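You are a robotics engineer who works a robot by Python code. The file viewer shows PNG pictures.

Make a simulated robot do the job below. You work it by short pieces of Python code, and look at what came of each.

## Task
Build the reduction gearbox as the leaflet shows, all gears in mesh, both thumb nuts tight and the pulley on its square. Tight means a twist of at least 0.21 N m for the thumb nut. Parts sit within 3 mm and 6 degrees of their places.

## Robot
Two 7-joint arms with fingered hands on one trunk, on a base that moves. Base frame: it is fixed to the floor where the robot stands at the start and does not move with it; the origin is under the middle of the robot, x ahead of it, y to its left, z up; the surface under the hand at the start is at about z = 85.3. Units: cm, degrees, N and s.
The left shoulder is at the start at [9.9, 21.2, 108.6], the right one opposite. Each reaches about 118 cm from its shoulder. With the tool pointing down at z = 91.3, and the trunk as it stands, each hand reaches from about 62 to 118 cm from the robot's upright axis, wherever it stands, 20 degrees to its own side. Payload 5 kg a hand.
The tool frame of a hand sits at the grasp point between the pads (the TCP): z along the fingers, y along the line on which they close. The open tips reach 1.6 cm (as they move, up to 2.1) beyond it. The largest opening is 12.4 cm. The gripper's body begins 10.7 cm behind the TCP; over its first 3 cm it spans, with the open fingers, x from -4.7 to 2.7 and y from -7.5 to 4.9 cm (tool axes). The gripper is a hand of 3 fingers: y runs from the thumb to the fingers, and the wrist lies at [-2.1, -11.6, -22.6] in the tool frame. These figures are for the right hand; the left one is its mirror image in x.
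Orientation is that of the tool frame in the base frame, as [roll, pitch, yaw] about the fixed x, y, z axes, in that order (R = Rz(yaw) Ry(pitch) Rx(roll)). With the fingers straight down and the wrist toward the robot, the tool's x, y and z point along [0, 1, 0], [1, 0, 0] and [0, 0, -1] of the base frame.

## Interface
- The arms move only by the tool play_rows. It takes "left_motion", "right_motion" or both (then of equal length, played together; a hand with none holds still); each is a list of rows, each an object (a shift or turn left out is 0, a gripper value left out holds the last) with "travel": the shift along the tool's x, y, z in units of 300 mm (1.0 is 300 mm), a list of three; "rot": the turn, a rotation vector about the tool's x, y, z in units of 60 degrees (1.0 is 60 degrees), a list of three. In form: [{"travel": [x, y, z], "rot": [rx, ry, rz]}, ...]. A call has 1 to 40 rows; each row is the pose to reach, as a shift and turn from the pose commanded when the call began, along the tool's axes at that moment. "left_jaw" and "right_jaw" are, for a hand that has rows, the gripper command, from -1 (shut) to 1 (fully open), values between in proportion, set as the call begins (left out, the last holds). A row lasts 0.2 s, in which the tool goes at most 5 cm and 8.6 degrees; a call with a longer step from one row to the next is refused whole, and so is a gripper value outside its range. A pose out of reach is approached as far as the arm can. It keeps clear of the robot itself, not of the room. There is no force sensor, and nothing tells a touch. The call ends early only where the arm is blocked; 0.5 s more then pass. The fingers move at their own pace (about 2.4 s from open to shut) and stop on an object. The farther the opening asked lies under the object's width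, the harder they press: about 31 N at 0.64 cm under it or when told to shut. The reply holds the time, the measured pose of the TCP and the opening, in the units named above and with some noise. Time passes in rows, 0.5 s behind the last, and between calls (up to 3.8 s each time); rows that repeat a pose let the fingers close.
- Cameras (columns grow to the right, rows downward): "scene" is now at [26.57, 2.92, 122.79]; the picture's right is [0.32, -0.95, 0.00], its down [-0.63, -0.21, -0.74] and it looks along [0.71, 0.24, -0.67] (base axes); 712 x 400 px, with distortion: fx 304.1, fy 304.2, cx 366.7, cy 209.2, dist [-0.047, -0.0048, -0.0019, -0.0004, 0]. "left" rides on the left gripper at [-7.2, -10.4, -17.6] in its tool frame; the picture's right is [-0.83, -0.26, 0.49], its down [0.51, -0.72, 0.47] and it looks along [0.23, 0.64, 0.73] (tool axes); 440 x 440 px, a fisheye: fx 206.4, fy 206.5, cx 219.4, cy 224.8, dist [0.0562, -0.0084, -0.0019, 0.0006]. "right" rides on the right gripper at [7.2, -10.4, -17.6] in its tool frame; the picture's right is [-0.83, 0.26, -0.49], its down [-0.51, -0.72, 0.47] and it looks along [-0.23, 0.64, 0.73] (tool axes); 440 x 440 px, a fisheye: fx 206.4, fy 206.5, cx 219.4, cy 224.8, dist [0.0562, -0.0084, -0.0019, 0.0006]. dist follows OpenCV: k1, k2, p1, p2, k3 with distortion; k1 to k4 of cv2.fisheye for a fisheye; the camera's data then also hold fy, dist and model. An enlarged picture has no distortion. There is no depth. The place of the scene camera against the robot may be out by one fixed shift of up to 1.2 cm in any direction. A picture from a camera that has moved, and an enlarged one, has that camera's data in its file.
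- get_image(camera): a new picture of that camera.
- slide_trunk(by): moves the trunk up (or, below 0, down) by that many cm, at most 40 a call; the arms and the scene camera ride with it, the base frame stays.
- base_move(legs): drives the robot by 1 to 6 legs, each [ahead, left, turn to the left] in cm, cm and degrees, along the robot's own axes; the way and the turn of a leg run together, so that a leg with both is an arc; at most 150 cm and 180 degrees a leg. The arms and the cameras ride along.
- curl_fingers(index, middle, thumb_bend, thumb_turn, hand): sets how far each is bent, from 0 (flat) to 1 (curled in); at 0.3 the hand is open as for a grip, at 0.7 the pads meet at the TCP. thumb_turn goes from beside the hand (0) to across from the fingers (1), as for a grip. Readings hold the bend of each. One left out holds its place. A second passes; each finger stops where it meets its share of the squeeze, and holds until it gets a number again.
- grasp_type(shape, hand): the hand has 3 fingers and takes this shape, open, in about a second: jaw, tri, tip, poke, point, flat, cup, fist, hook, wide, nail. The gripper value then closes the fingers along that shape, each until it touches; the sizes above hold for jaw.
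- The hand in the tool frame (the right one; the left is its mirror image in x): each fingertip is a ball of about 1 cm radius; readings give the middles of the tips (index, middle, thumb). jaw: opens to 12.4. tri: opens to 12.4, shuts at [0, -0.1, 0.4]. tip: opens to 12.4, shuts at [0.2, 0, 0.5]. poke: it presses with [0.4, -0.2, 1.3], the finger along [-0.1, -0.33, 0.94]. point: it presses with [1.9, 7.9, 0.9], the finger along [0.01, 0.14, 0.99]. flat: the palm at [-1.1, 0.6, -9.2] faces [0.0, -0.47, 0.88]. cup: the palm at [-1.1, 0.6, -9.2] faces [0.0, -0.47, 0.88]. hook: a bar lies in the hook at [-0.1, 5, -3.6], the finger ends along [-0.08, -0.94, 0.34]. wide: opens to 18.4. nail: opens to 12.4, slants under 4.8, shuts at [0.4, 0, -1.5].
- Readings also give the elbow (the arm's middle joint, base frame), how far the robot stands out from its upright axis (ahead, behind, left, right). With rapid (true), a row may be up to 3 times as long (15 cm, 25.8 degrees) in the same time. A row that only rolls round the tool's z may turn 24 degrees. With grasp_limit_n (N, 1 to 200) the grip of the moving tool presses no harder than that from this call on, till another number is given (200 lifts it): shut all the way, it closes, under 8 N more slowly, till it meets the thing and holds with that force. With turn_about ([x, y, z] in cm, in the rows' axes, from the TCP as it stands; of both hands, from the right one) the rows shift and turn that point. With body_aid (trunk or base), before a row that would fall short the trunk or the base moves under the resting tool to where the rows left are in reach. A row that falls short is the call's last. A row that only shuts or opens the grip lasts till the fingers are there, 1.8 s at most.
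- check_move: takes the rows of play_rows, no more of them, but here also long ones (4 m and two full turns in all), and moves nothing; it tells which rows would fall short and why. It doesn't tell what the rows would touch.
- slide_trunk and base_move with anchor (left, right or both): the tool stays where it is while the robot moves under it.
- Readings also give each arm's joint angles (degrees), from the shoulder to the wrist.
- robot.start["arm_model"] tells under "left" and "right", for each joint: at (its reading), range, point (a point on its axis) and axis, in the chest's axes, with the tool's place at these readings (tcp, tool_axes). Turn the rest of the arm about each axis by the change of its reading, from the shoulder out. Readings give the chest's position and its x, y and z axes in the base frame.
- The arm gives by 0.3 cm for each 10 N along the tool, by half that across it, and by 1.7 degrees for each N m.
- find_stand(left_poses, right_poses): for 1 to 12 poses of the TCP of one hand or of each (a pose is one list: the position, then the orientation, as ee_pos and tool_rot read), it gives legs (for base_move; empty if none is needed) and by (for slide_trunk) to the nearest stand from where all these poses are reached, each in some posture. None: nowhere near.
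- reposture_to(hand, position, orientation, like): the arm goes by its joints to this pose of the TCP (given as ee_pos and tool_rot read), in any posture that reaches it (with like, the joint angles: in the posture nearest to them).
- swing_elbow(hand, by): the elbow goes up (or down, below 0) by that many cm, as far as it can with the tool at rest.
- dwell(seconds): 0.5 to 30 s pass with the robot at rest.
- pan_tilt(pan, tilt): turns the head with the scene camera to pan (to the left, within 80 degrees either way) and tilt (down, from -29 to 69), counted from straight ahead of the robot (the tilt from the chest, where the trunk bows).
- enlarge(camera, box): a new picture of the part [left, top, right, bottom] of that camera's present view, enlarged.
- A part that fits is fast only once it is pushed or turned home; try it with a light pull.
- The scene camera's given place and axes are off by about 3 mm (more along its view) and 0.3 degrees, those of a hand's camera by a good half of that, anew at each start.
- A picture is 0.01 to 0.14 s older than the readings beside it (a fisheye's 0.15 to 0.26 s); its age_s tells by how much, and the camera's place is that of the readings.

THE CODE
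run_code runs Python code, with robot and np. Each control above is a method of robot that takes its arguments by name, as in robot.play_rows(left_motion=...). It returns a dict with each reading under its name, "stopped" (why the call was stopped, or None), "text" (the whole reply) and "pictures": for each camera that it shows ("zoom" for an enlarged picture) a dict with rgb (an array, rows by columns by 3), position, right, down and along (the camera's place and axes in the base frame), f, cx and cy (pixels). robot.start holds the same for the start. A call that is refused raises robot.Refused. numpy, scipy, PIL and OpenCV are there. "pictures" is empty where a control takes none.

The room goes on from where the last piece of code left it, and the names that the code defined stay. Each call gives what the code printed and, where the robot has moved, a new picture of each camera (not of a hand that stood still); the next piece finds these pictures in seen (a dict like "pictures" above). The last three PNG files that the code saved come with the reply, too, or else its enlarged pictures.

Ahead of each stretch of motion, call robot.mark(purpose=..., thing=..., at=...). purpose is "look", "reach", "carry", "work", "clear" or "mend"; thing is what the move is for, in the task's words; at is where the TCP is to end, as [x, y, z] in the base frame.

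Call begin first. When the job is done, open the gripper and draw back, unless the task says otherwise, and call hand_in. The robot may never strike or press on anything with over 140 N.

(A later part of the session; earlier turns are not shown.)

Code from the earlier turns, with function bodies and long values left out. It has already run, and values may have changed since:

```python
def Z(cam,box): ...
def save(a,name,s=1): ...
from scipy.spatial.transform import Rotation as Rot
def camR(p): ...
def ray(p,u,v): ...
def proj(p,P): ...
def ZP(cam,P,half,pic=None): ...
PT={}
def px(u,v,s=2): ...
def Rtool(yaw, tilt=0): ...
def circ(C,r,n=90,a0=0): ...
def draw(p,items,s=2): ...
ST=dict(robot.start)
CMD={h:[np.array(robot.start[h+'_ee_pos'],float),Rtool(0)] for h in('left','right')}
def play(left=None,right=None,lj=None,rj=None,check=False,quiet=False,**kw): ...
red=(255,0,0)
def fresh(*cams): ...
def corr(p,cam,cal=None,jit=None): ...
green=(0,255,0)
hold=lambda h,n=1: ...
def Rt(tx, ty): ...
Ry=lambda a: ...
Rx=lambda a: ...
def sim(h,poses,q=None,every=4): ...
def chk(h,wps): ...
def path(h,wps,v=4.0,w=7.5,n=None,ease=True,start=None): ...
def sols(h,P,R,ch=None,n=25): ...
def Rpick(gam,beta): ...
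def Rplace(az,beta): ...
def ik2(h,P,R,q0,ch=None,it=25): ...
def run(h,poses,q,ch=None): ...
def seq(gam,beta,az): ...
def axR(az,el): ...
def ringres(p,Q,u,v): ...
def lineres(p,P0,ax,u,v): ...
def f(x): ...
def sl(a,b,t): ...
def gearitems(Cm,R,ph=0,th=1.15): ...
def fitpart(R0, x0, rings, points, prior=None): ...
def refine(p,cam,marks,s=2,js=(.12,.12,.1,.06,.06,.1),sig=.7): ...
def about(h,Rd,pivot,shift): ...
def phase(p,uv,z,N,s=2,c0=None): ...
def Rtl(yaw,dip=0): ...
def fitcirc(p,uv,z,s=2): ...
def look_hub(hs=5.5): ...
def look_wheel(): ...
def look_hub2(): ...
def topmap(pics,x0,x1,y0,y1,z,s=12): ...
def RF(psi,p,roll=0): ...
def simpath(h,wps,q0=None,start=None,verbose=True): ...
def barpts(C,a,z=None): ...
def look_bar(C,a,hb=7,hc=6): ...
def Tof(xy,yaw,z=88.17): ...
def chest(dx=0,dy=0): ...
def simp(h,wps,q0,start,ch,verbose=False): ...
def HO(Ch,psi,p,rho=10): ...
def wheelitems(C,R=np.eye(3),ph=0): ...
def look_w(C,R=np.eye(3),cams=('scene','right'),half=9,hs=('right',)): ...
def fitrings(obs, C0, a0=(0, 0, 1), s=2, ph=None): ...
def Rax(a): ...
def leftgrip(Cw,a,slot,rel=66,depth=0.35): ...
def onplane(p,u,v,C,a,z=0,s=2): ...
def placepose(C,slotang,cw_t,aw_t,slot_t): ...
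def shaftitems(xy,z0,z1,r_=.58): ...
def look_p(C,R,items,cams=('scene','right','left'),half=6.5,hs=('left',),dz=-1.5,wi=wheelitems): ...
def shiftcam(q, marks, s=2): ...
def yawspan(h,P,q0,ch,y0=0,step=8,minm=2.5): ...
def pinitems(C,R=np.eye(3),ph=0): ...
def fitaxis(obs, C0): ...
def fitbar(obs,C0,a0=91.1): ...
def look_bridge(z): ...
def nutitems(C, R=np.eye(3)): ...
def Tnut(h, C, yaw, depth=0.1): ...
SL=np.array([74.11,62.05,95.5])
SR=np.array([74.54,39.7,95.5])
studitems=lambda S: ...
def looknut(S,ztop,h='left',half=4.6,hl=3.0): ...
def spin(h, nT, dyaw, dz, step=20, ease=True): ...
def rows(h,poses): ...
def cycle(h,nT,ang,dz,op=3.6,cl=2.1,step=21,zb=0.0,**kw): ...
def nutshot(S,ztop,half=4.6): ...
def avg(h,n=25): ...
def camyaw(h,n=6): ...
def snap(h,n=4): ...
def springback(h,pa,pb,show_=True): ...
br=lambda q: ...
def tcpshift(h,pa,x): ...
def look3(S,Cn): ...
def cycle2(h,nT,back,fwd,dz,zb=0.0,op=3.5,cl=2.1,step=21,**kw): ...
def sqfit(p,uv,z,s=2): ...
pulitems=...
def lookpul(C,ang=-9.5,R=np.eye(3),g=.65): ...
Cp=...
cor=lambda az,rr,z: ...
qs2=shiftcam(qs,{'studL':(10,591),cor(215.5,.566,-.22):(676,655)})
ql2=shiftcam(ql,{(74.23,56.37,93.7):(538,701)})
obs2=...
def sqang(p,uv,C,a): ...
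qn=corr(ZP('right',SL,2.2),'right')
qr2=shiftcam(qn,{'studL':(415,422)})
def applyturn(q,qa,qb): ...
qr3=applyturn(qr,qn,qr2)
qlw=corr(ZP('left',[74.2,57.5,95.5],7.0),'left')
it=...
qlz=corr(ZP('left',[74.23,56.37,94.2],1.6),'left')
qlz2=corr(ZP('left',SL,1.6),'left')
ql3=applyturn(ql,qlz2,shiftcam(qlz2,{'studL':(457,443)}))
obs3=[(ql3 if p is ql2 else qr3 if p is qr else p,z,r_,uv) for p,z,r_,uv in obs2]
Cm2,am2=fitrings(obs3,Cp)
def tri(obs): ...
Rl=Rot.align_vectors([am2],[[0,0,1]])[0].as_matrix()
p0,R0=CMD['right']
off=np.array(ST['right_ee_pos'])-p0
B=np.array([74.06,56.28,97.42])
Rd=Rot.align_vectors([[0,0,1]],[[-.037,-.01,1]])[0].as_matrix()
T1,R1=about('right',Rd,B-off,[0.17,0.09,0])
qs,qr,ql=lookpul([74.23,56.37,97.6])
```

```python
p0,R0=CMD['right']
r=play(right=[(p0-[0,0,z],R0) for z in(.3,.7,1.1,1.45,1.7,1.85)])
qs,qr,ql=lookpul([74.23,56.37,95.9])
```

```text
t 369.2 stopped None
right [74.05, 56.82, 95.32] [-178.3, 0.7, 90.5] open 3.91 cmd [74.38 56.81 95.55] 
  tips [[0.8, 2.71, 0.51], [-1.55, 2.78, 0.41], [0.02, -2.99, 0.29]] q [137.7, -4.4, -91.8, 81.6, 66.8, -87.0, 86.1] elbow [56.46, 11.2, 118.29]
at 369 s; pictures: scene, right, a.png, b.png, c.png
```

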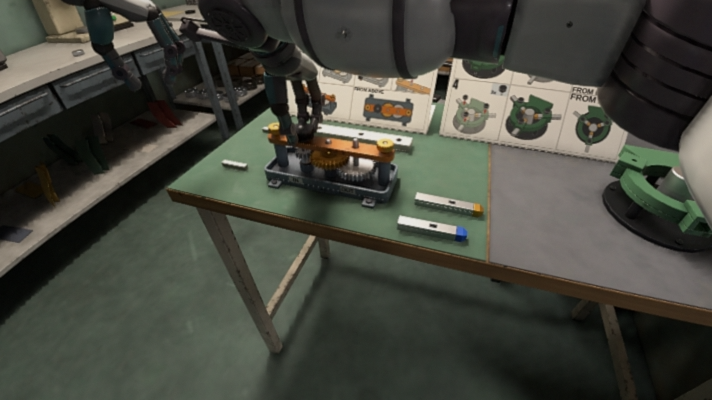

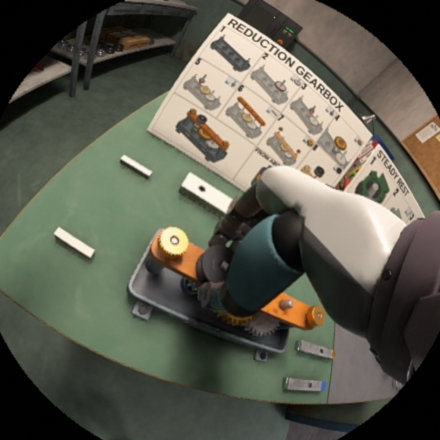

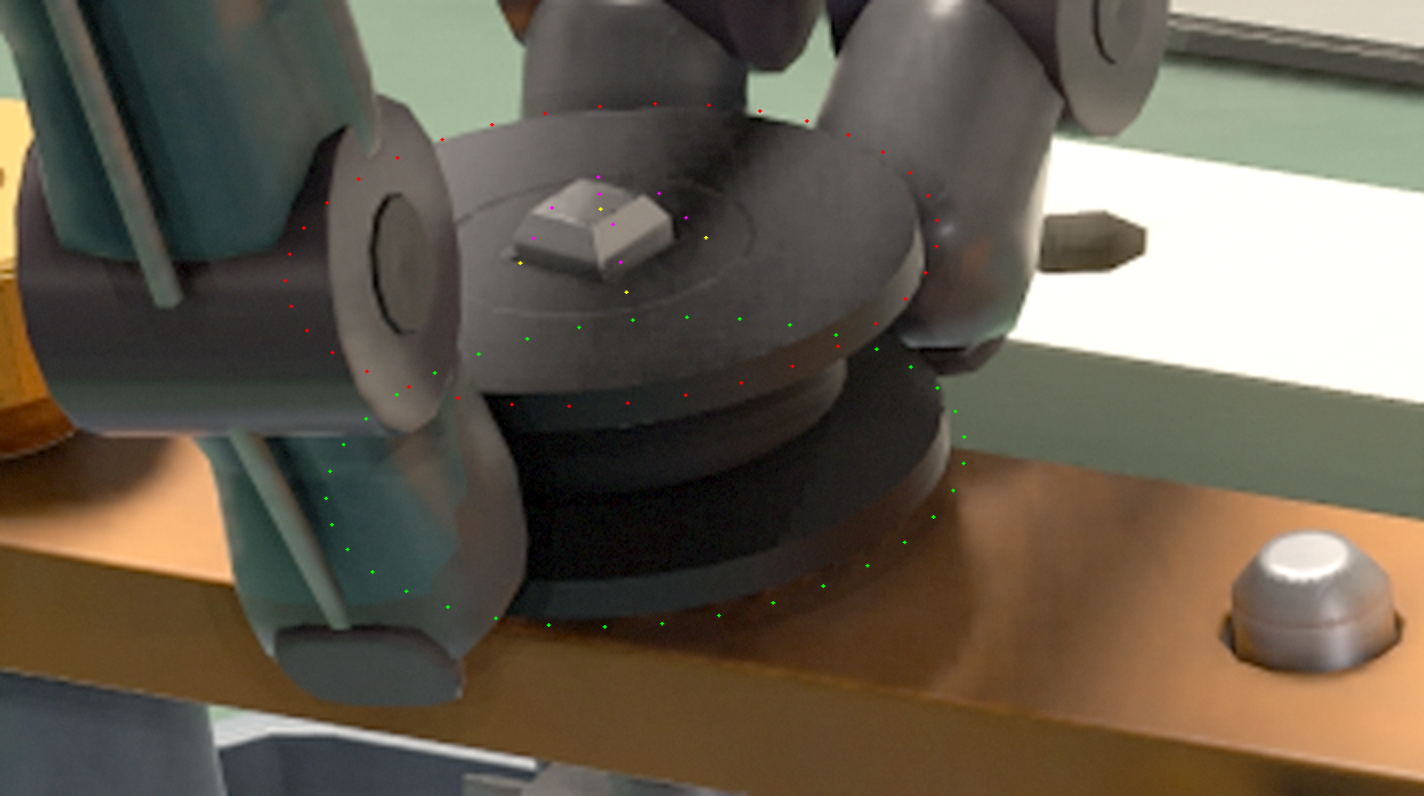

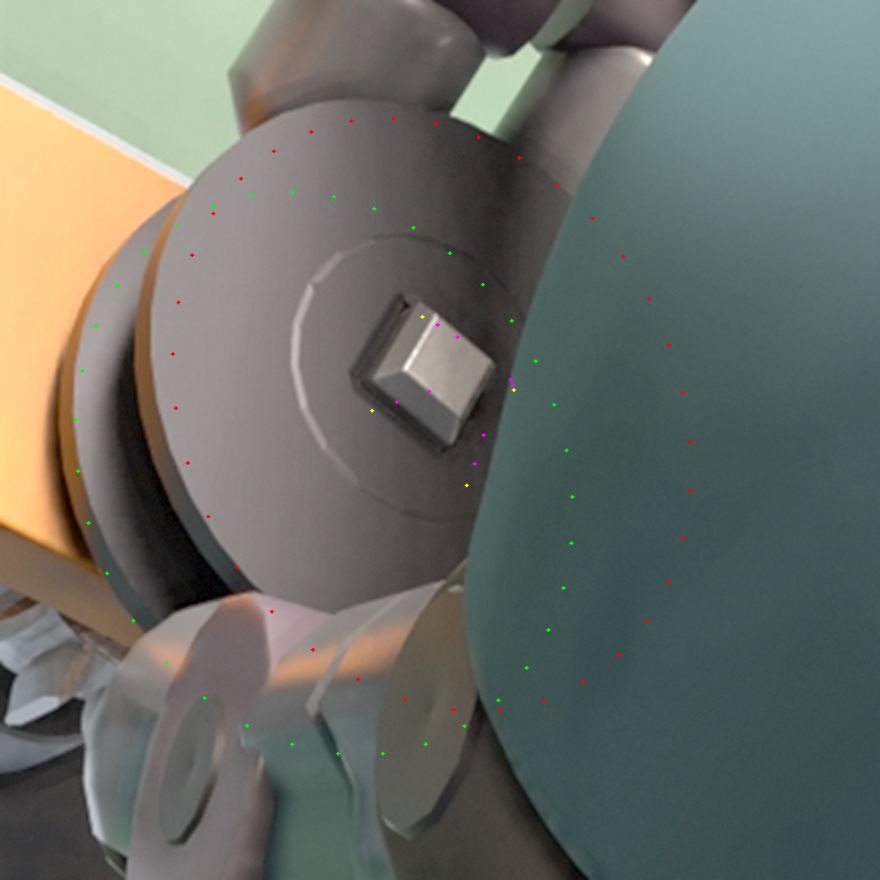

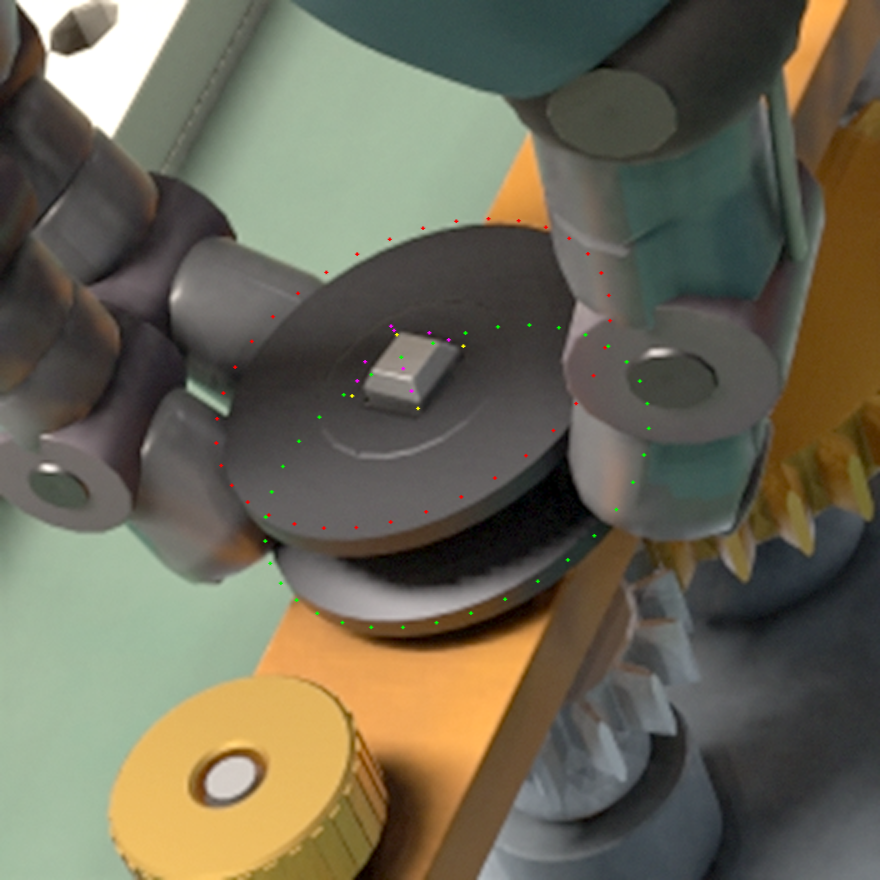

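```python
def pz():
    fresh('scene','right')
    a=ZP('scene',[74.23,56.37,95.2],3.2); b=ZP('right',[74.23,56.37,96.0],1.3); return a,b
a0,b0=pz()
p0,R0=CMD['right']
robot.mark(purpose='work',thing='pulley (press home)',at=[float(x) for x in p0-[0,0,.35]])
r=play(right=[(p0-[0,0,z],R0) for z in(.15,.28,.35)])
a1,b1=pz()
save(np.vstack([br(a0),br(a1)]),'a.png',1.5); save(np.hstack([br(b0),br(b1)]),'b.png',1.6)
```

```text
t 370.3 stopped None
right [74.05, 56.85, 95.29] [-178.4, 0.7, 90.6] open 3.82 cmd [74.38 56.81 95.2 ] 
  tips [[0.8, 2.71, 0.51], [-1.64, 2.83, 0.35], [0.02, -2.99, 0.29]] q [137.7, -4.5, -91.8, 81.7, 66.5, -87.0, 86.3] elbow [56.72, 11.25, 118.43]
at 370 s; pictures: scene, a.png, b.png
```

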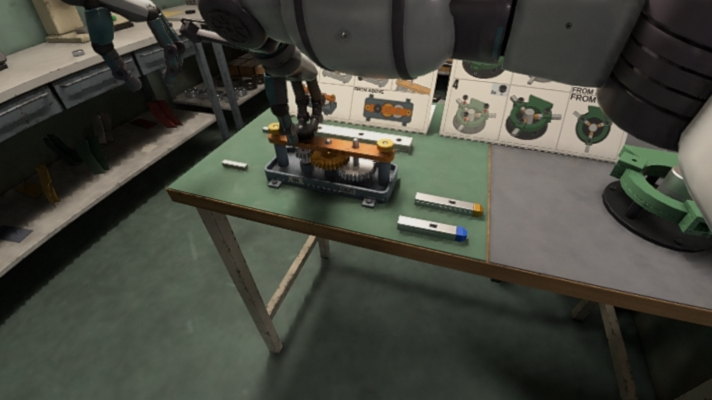

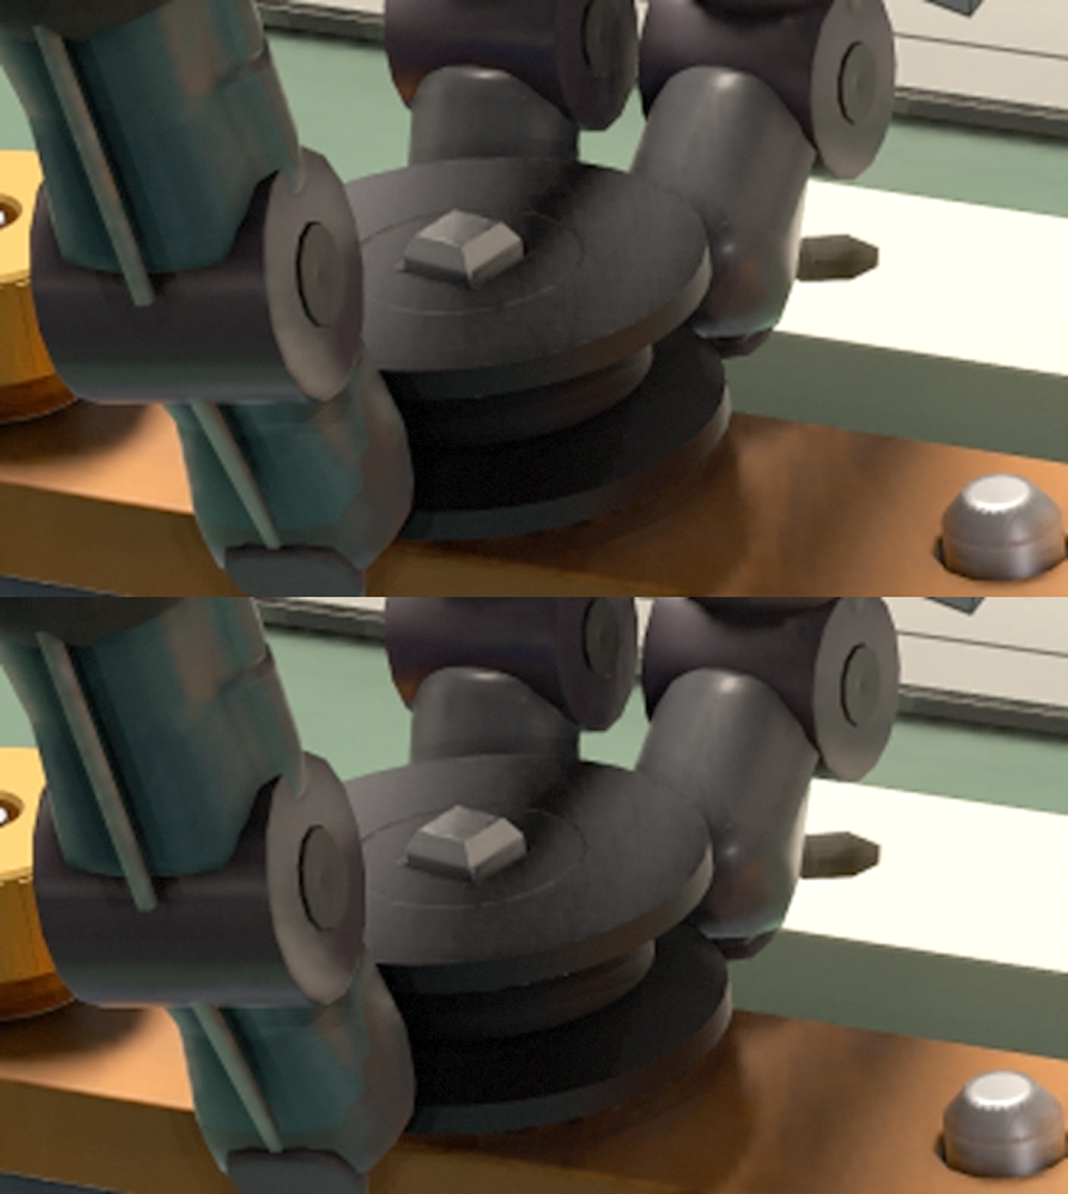

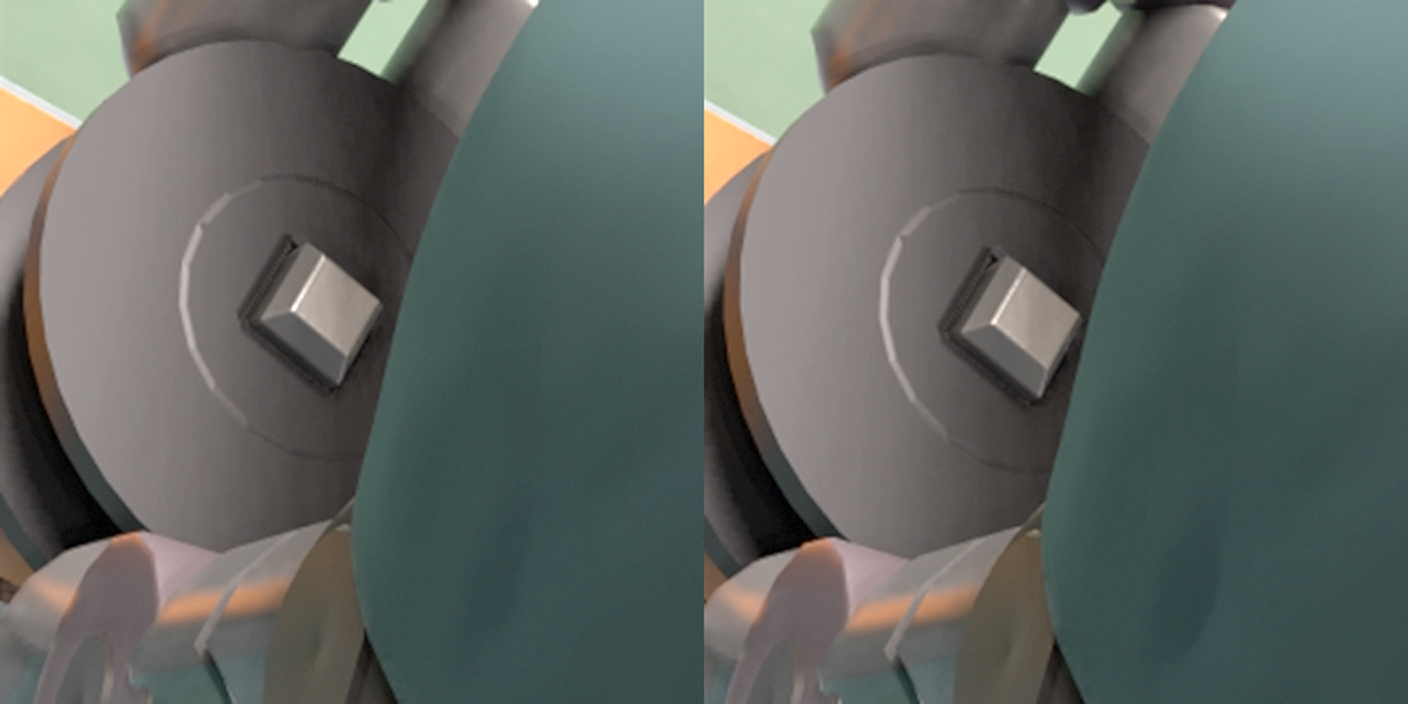

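```python
z=Z('right',[172,108,212,148]); save(br(z),'a.png',2)
fresh('left'); z=ZP('left',[74.23,56.37,94.6],2.5); save(br(z),'b.png',2)
qs=corr(ZP('scene',[74.23,56.37,95.0],3.2),'scene')
sqang(qr,[(433,312),(494,365),(457,417),(405,369)],np.array([74.23,56.37,96.3]),np.array([0,0,1.]))
```

```text
centre [74.28 56.6  96.3 ] sides [0.65 0.6  0.56 0.58] angles [-12.2 -17.1 -14.4  -7.8] mean -12.9
at 370 s; pictures: a.png, b.png
```

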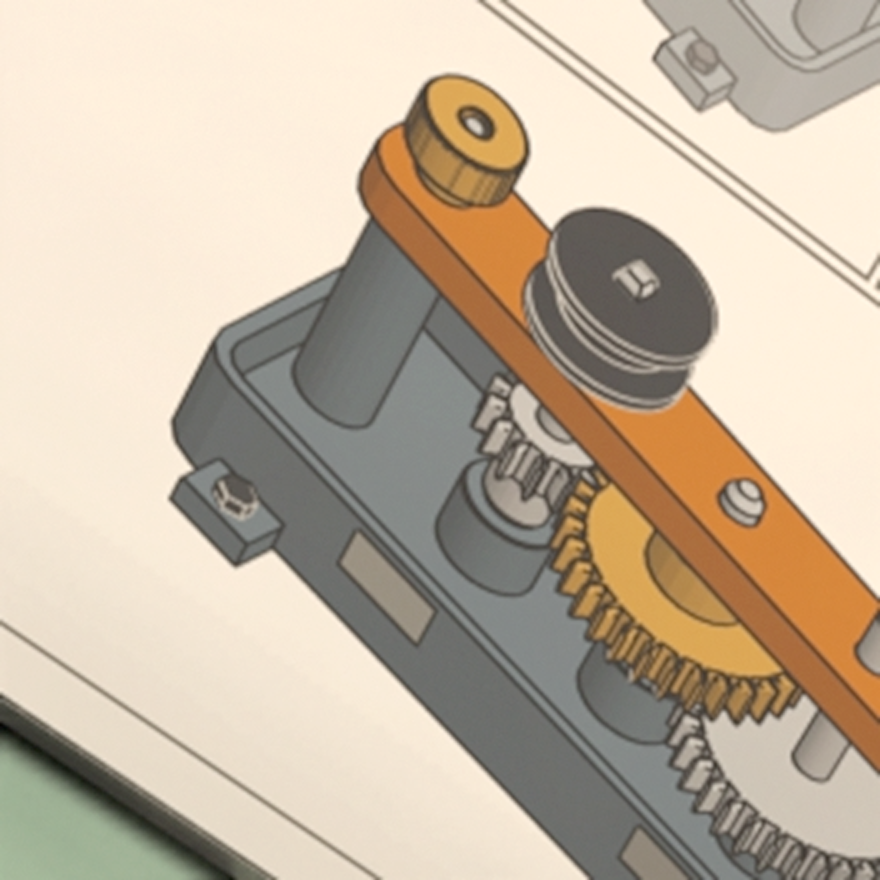

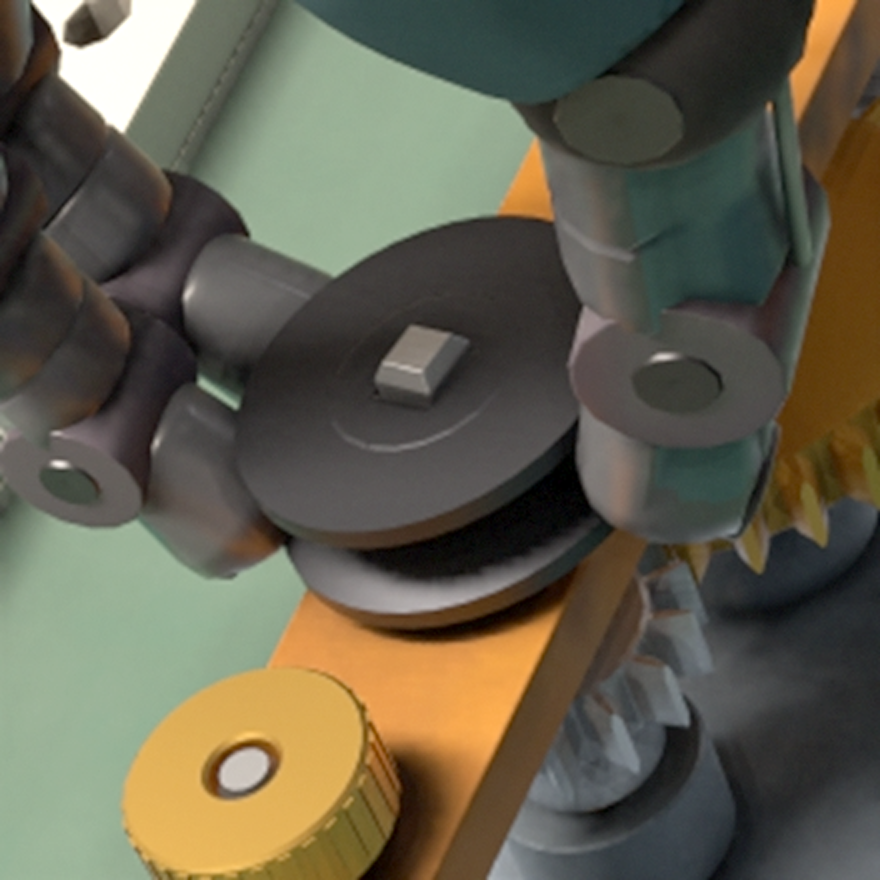

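```python
p0,R0=CMD['right']
robot.mark(purpose='work',thing='pulley (press home, light pull)',at=[float(x) for x in p0+[0,0,.55]])
r=play(right=[(p0-[0,0,z],R0) for z in(.2,.4,.4)])
a1,b1=pz()
r=play(right=[(p0+[0,0,z],R0) for z in(.1,.45,.6)])
a2,b2=pz()
save(np.vstack([br(a1),br(a2)]),'a.png',1.5); save(np.hstack([br(b1),br(b2)]),'b.png',1.6)
```

```text
t 371.2 stopped None
right [74.1, 56.88, 95.28] [-178.7, 0.6, 90.4] open 3.81 cmd [74.38 56.81 94.8 ] 
  tips [[0.8, 2.71, 0.51], [-1.48, 2.8, 0.36], [0.02, -2.99, 0.29]] q [137.6, -4.4, -91.9, 81.8, 66.2, -86.9, 86.5] elbow [56.54, 11.03, 118.18]
t 372.3 stopped None
right [74.18, 56.88, 95.48] [-178.3, 0.7, 90.6] open 3.72 cmd [74.38 56.81 95.8 ] 
  tips [[0.8, 2.71, 0.51], [-1.53, 2.84, 0.46], [0.01, -2.97, 0.49]] q [137.6, -4.5, -91.6, 81.5, 66.5, -87.2, 86.0] elbow [56.46, 10.96, 118.37]
at 372 s; pictures: scene, a.png, b.png
```

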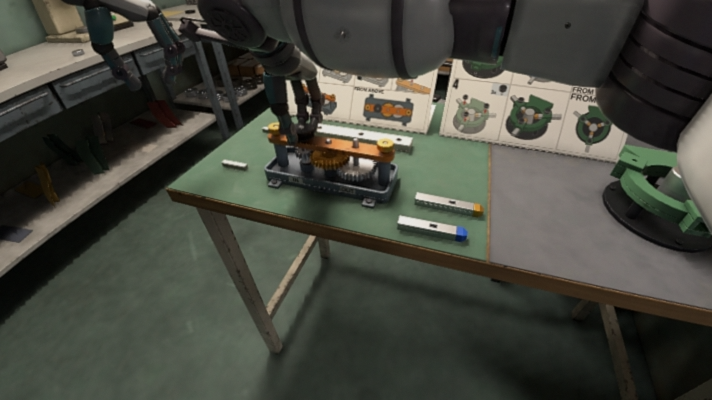

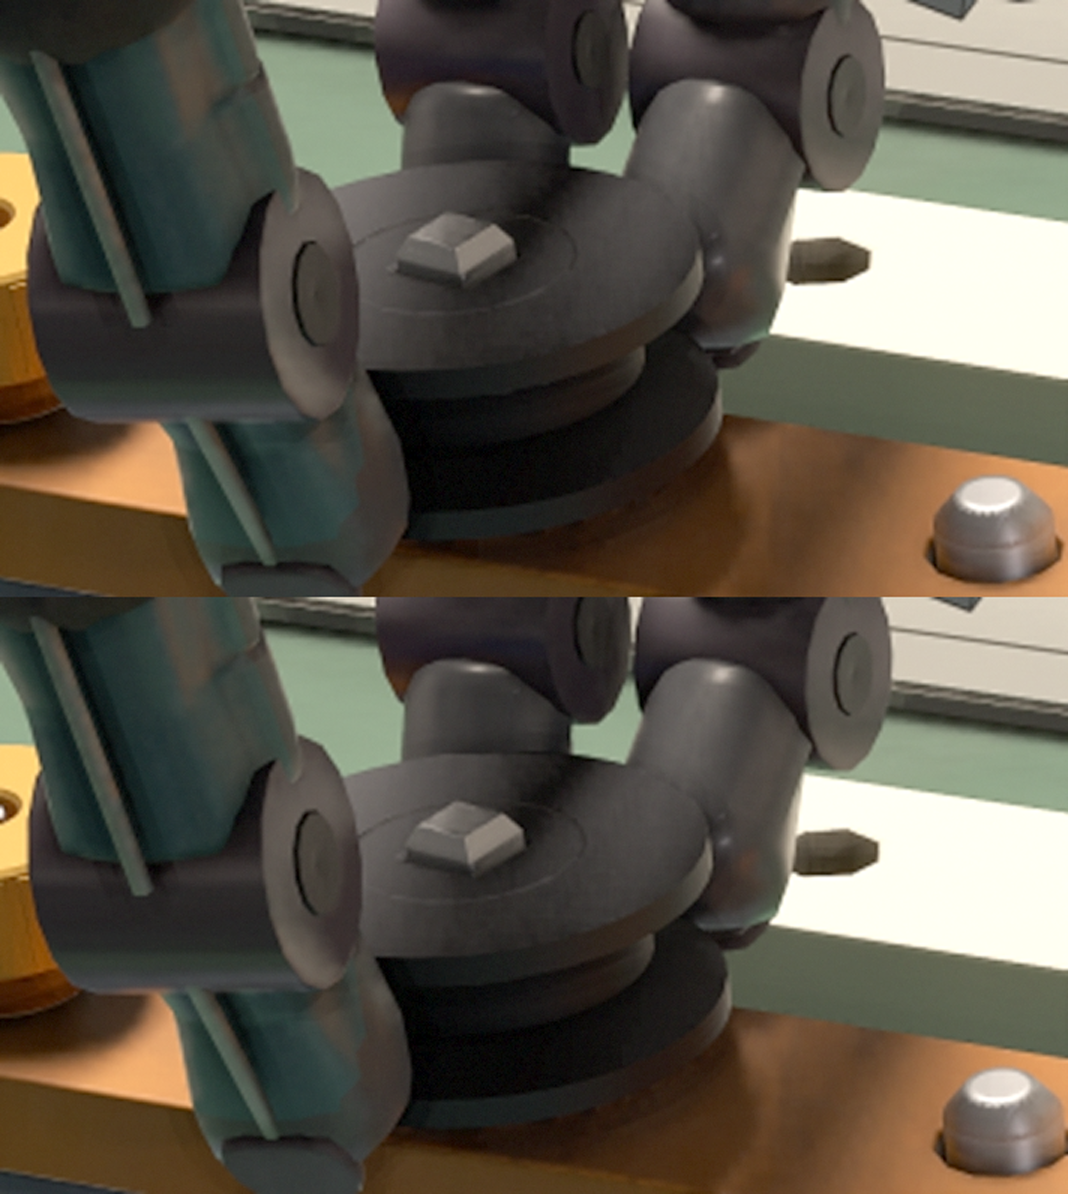

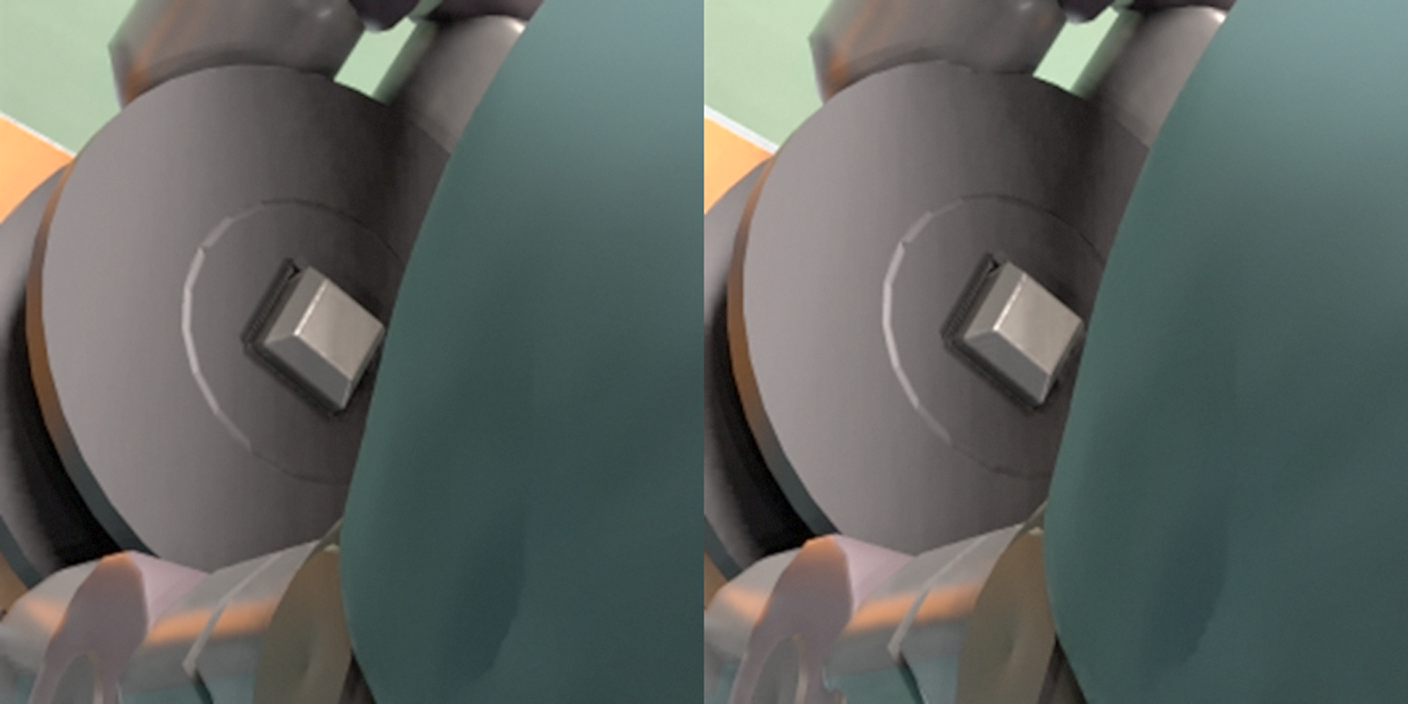

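```python
p0,R0=CMD['right']
T0=p0-[0,0,.25]; Te=np.array([60,12,108.]); Re=Rtool(30)
ps=[(T0,R0)]*3
ps+=path('right',[(T0+[0,0,4],R0),(np.array([71,48,105.]),Rtool(6)),(Te,Re)],v=[1.8,3.6,4.4],start=[T0,R0])
r=play(right=ps,check=True)
if 'every row' in r['text']:
    robot.mark(purpose='clear',thing='pulley',at=[float(x) for x in Te])
    r=play(left=hold('left',1),right=ps,lj=1,rj=1,grasp_limit_n=200)
    fresh('scene','left','right')
    z=ZP('scene',[74.3,51,91],17); save(br(z),'a.png',2)
    z=ZP('left',[74.3,53,91],11); save(br(z),'b.png',2)
    z=ZP('right',[74.3,50,91],12); save(br(z),'c.png',2)
```

```text
20 every row is in reach
right fingertips at the last pose, as now bent (base frame): [[61.9, 14.0, 107.3], [63.2, 12.0, 107.4], [57.4, 10.5, 107.4]]
t 376.8 stopped None
left [66.01, 80.17, 105.87] [-180.0, 0.4, 50.0] open 11.79 cmd [ 66.  80. 106.] 
  tips [[-0.82, 7.04, 0.44], [1.56, 7.08, 0.46], [-0.05, -7.22, 0.16]] q [-0.8, 96.4, 55.2, 94.7, 115.0, -75.3, -28.9] elbow [16.59, 93.48, 114.76]
right [60.04, 12.03, 107.86] [179.8, -0.2, 120.6] open 11.62 cmd [ 60.  12. 108.] 
  tips [[0.83, 7.04, 0.46], [-1.59, 7.2, 0.52], [-0.04, -7.2, 0.22]] q [138.8, 58.8, -73.5, 128.8, 88.1, -78.8, 42.5] elbow [36.58, -35.21, 116.46]
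at 378 s; pictures: scene, right, left, a.png, b.png, c.png
```

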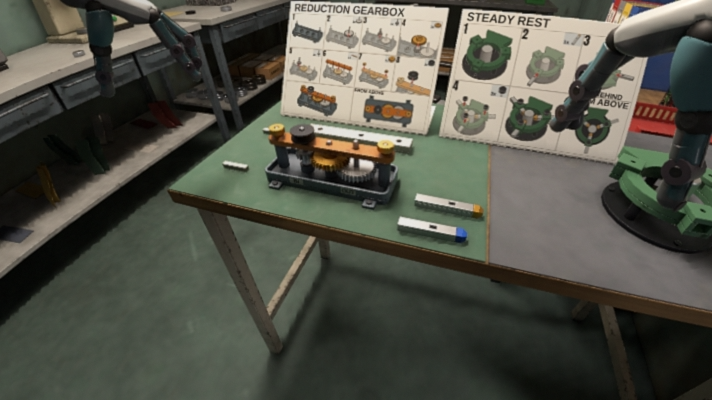

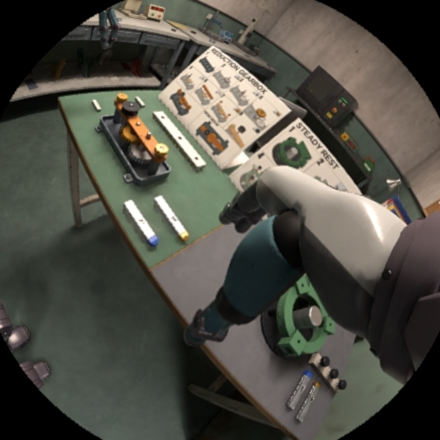

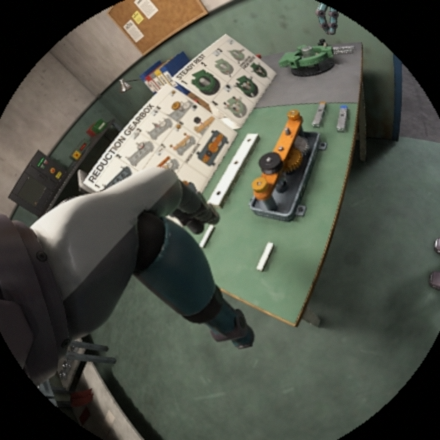

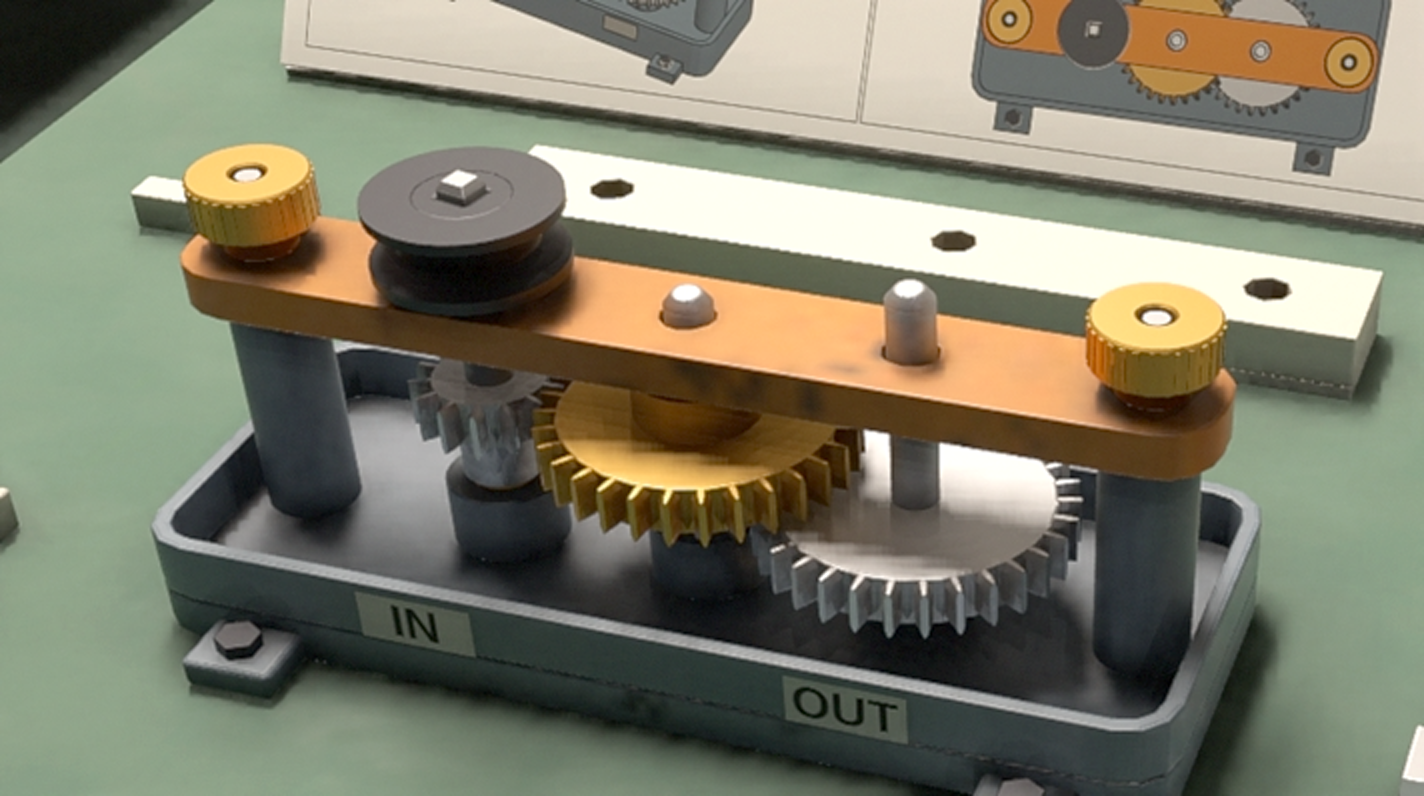

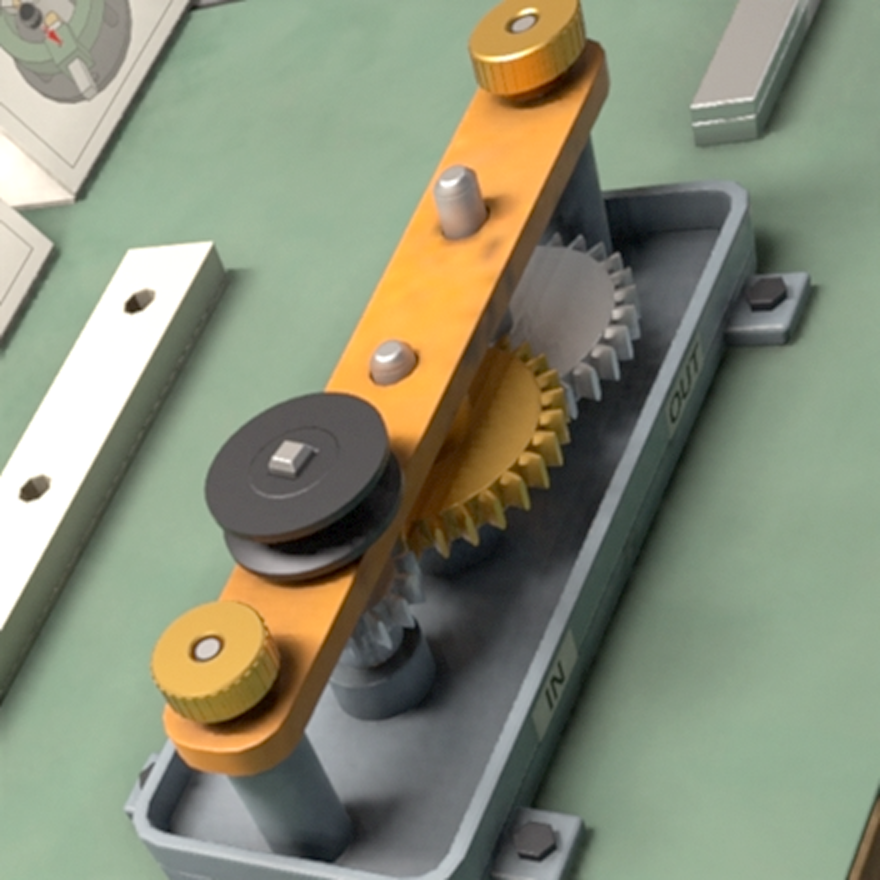

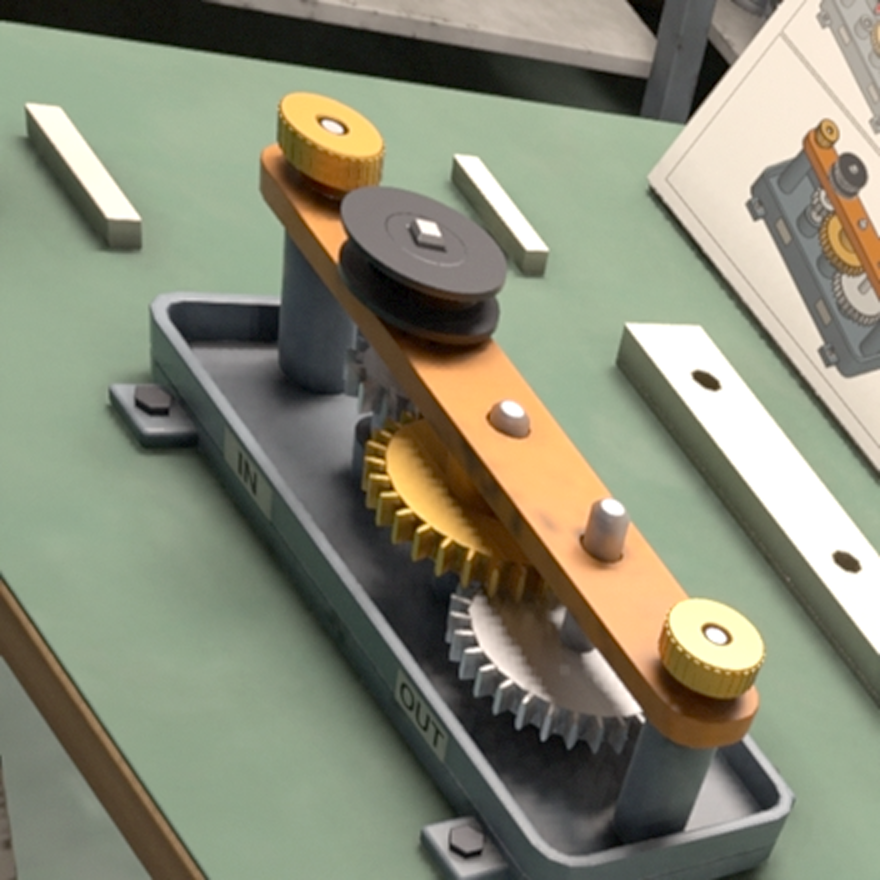

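```python
q=corr(ZP('scene',[74.2,56.5,94.5],9.5),'scene'); q2=dict(q); q2['rgb']=br(q)
it=pulitems([74.23,56.37,95.9],np.eye(3),-11)[:1]+[(np.array([PT['tIN'],PT['tMID'],PT['tOUT'],SL,SR]),(255,0,255))]+nutitems([74.11,62.05,95.58])[:1]+nutitems([74.54,39.7,95.58])[:1]
save(draw(q2,it),'a.png')
q=corr(ZP('scene',[74.4,44.5,93.5],9.5),'scene'); q2=dict(q); q2['rgb']=br(q); save(draw(q2,it),'b.png')
```

```text
at 381 s; pictures: a.png, b.png
```

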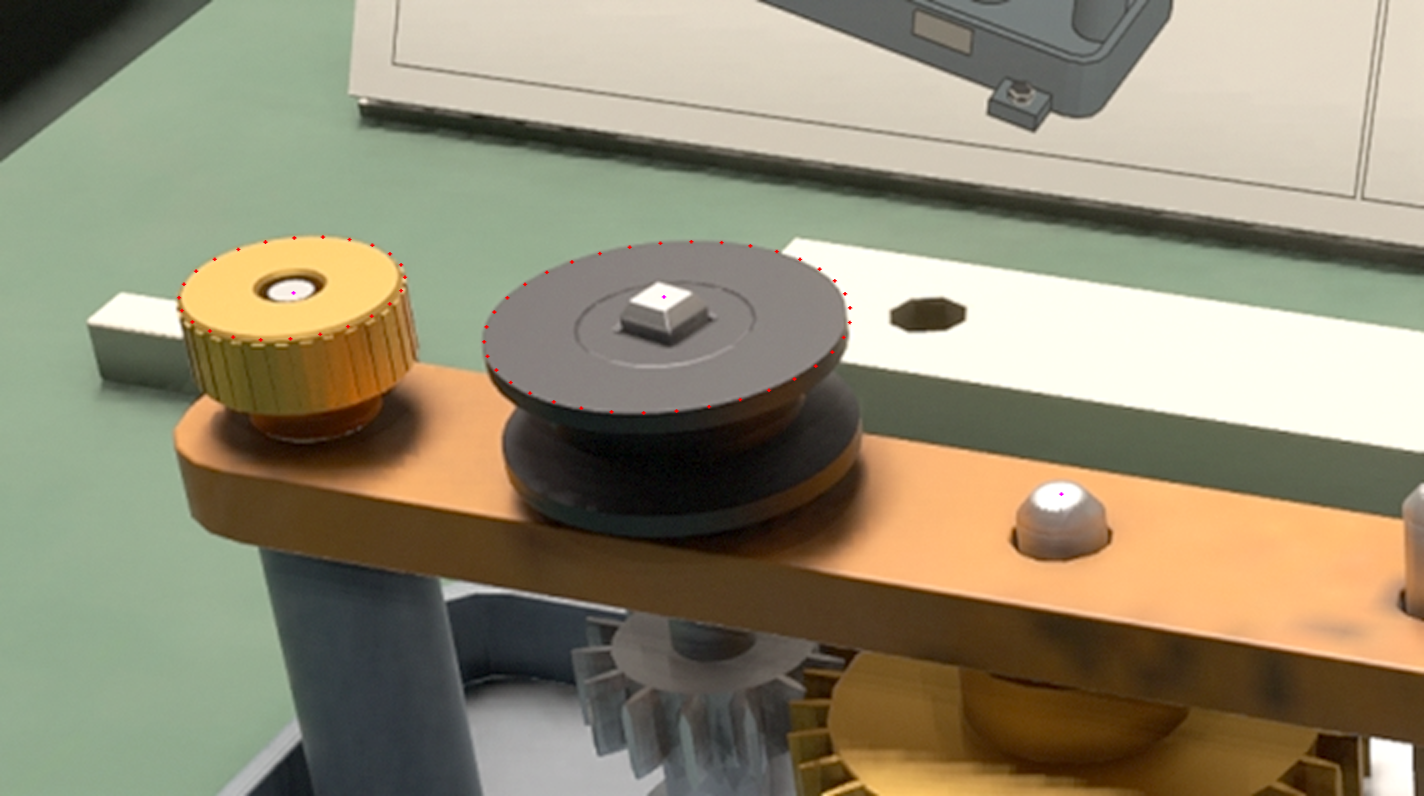

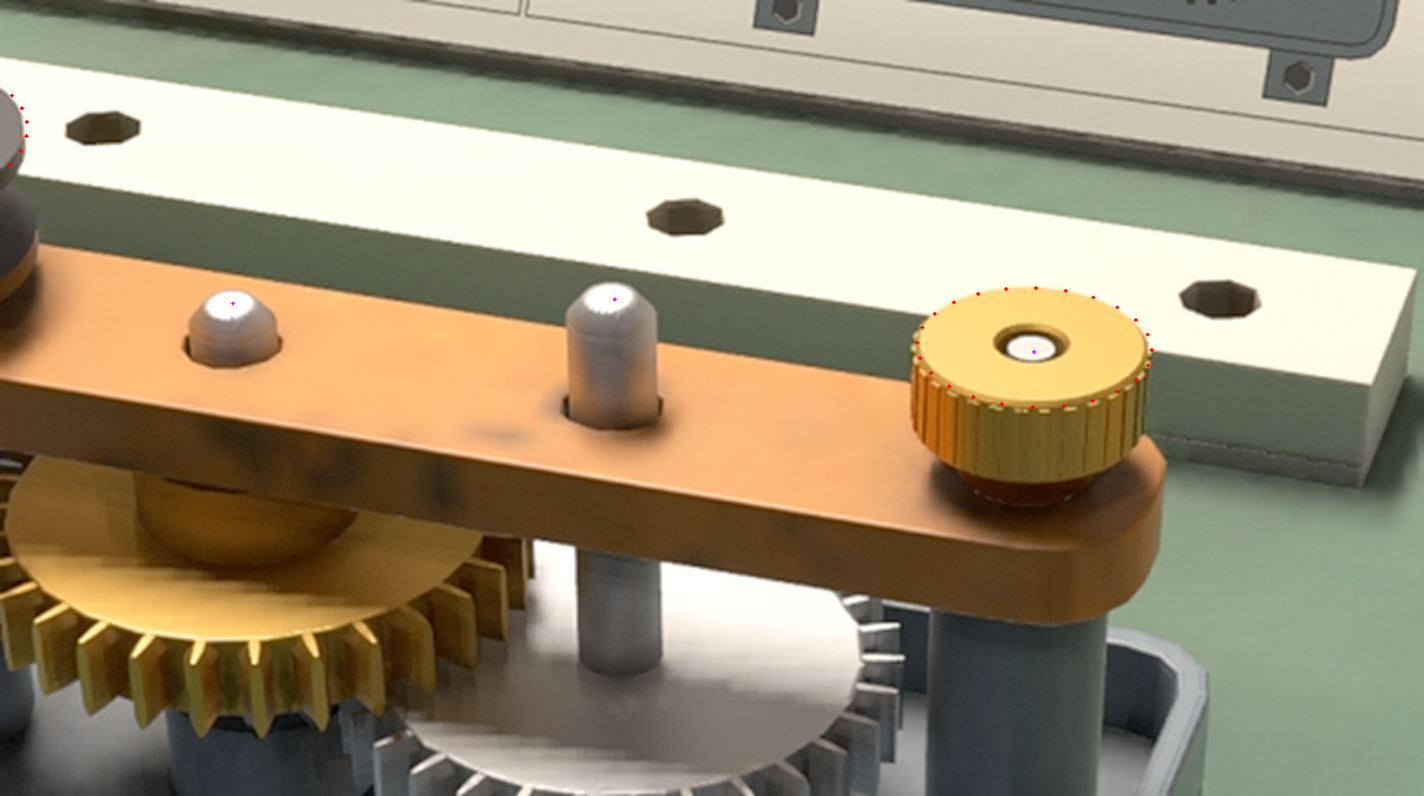

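Request:
hand_in()

```text
Handed in.
```

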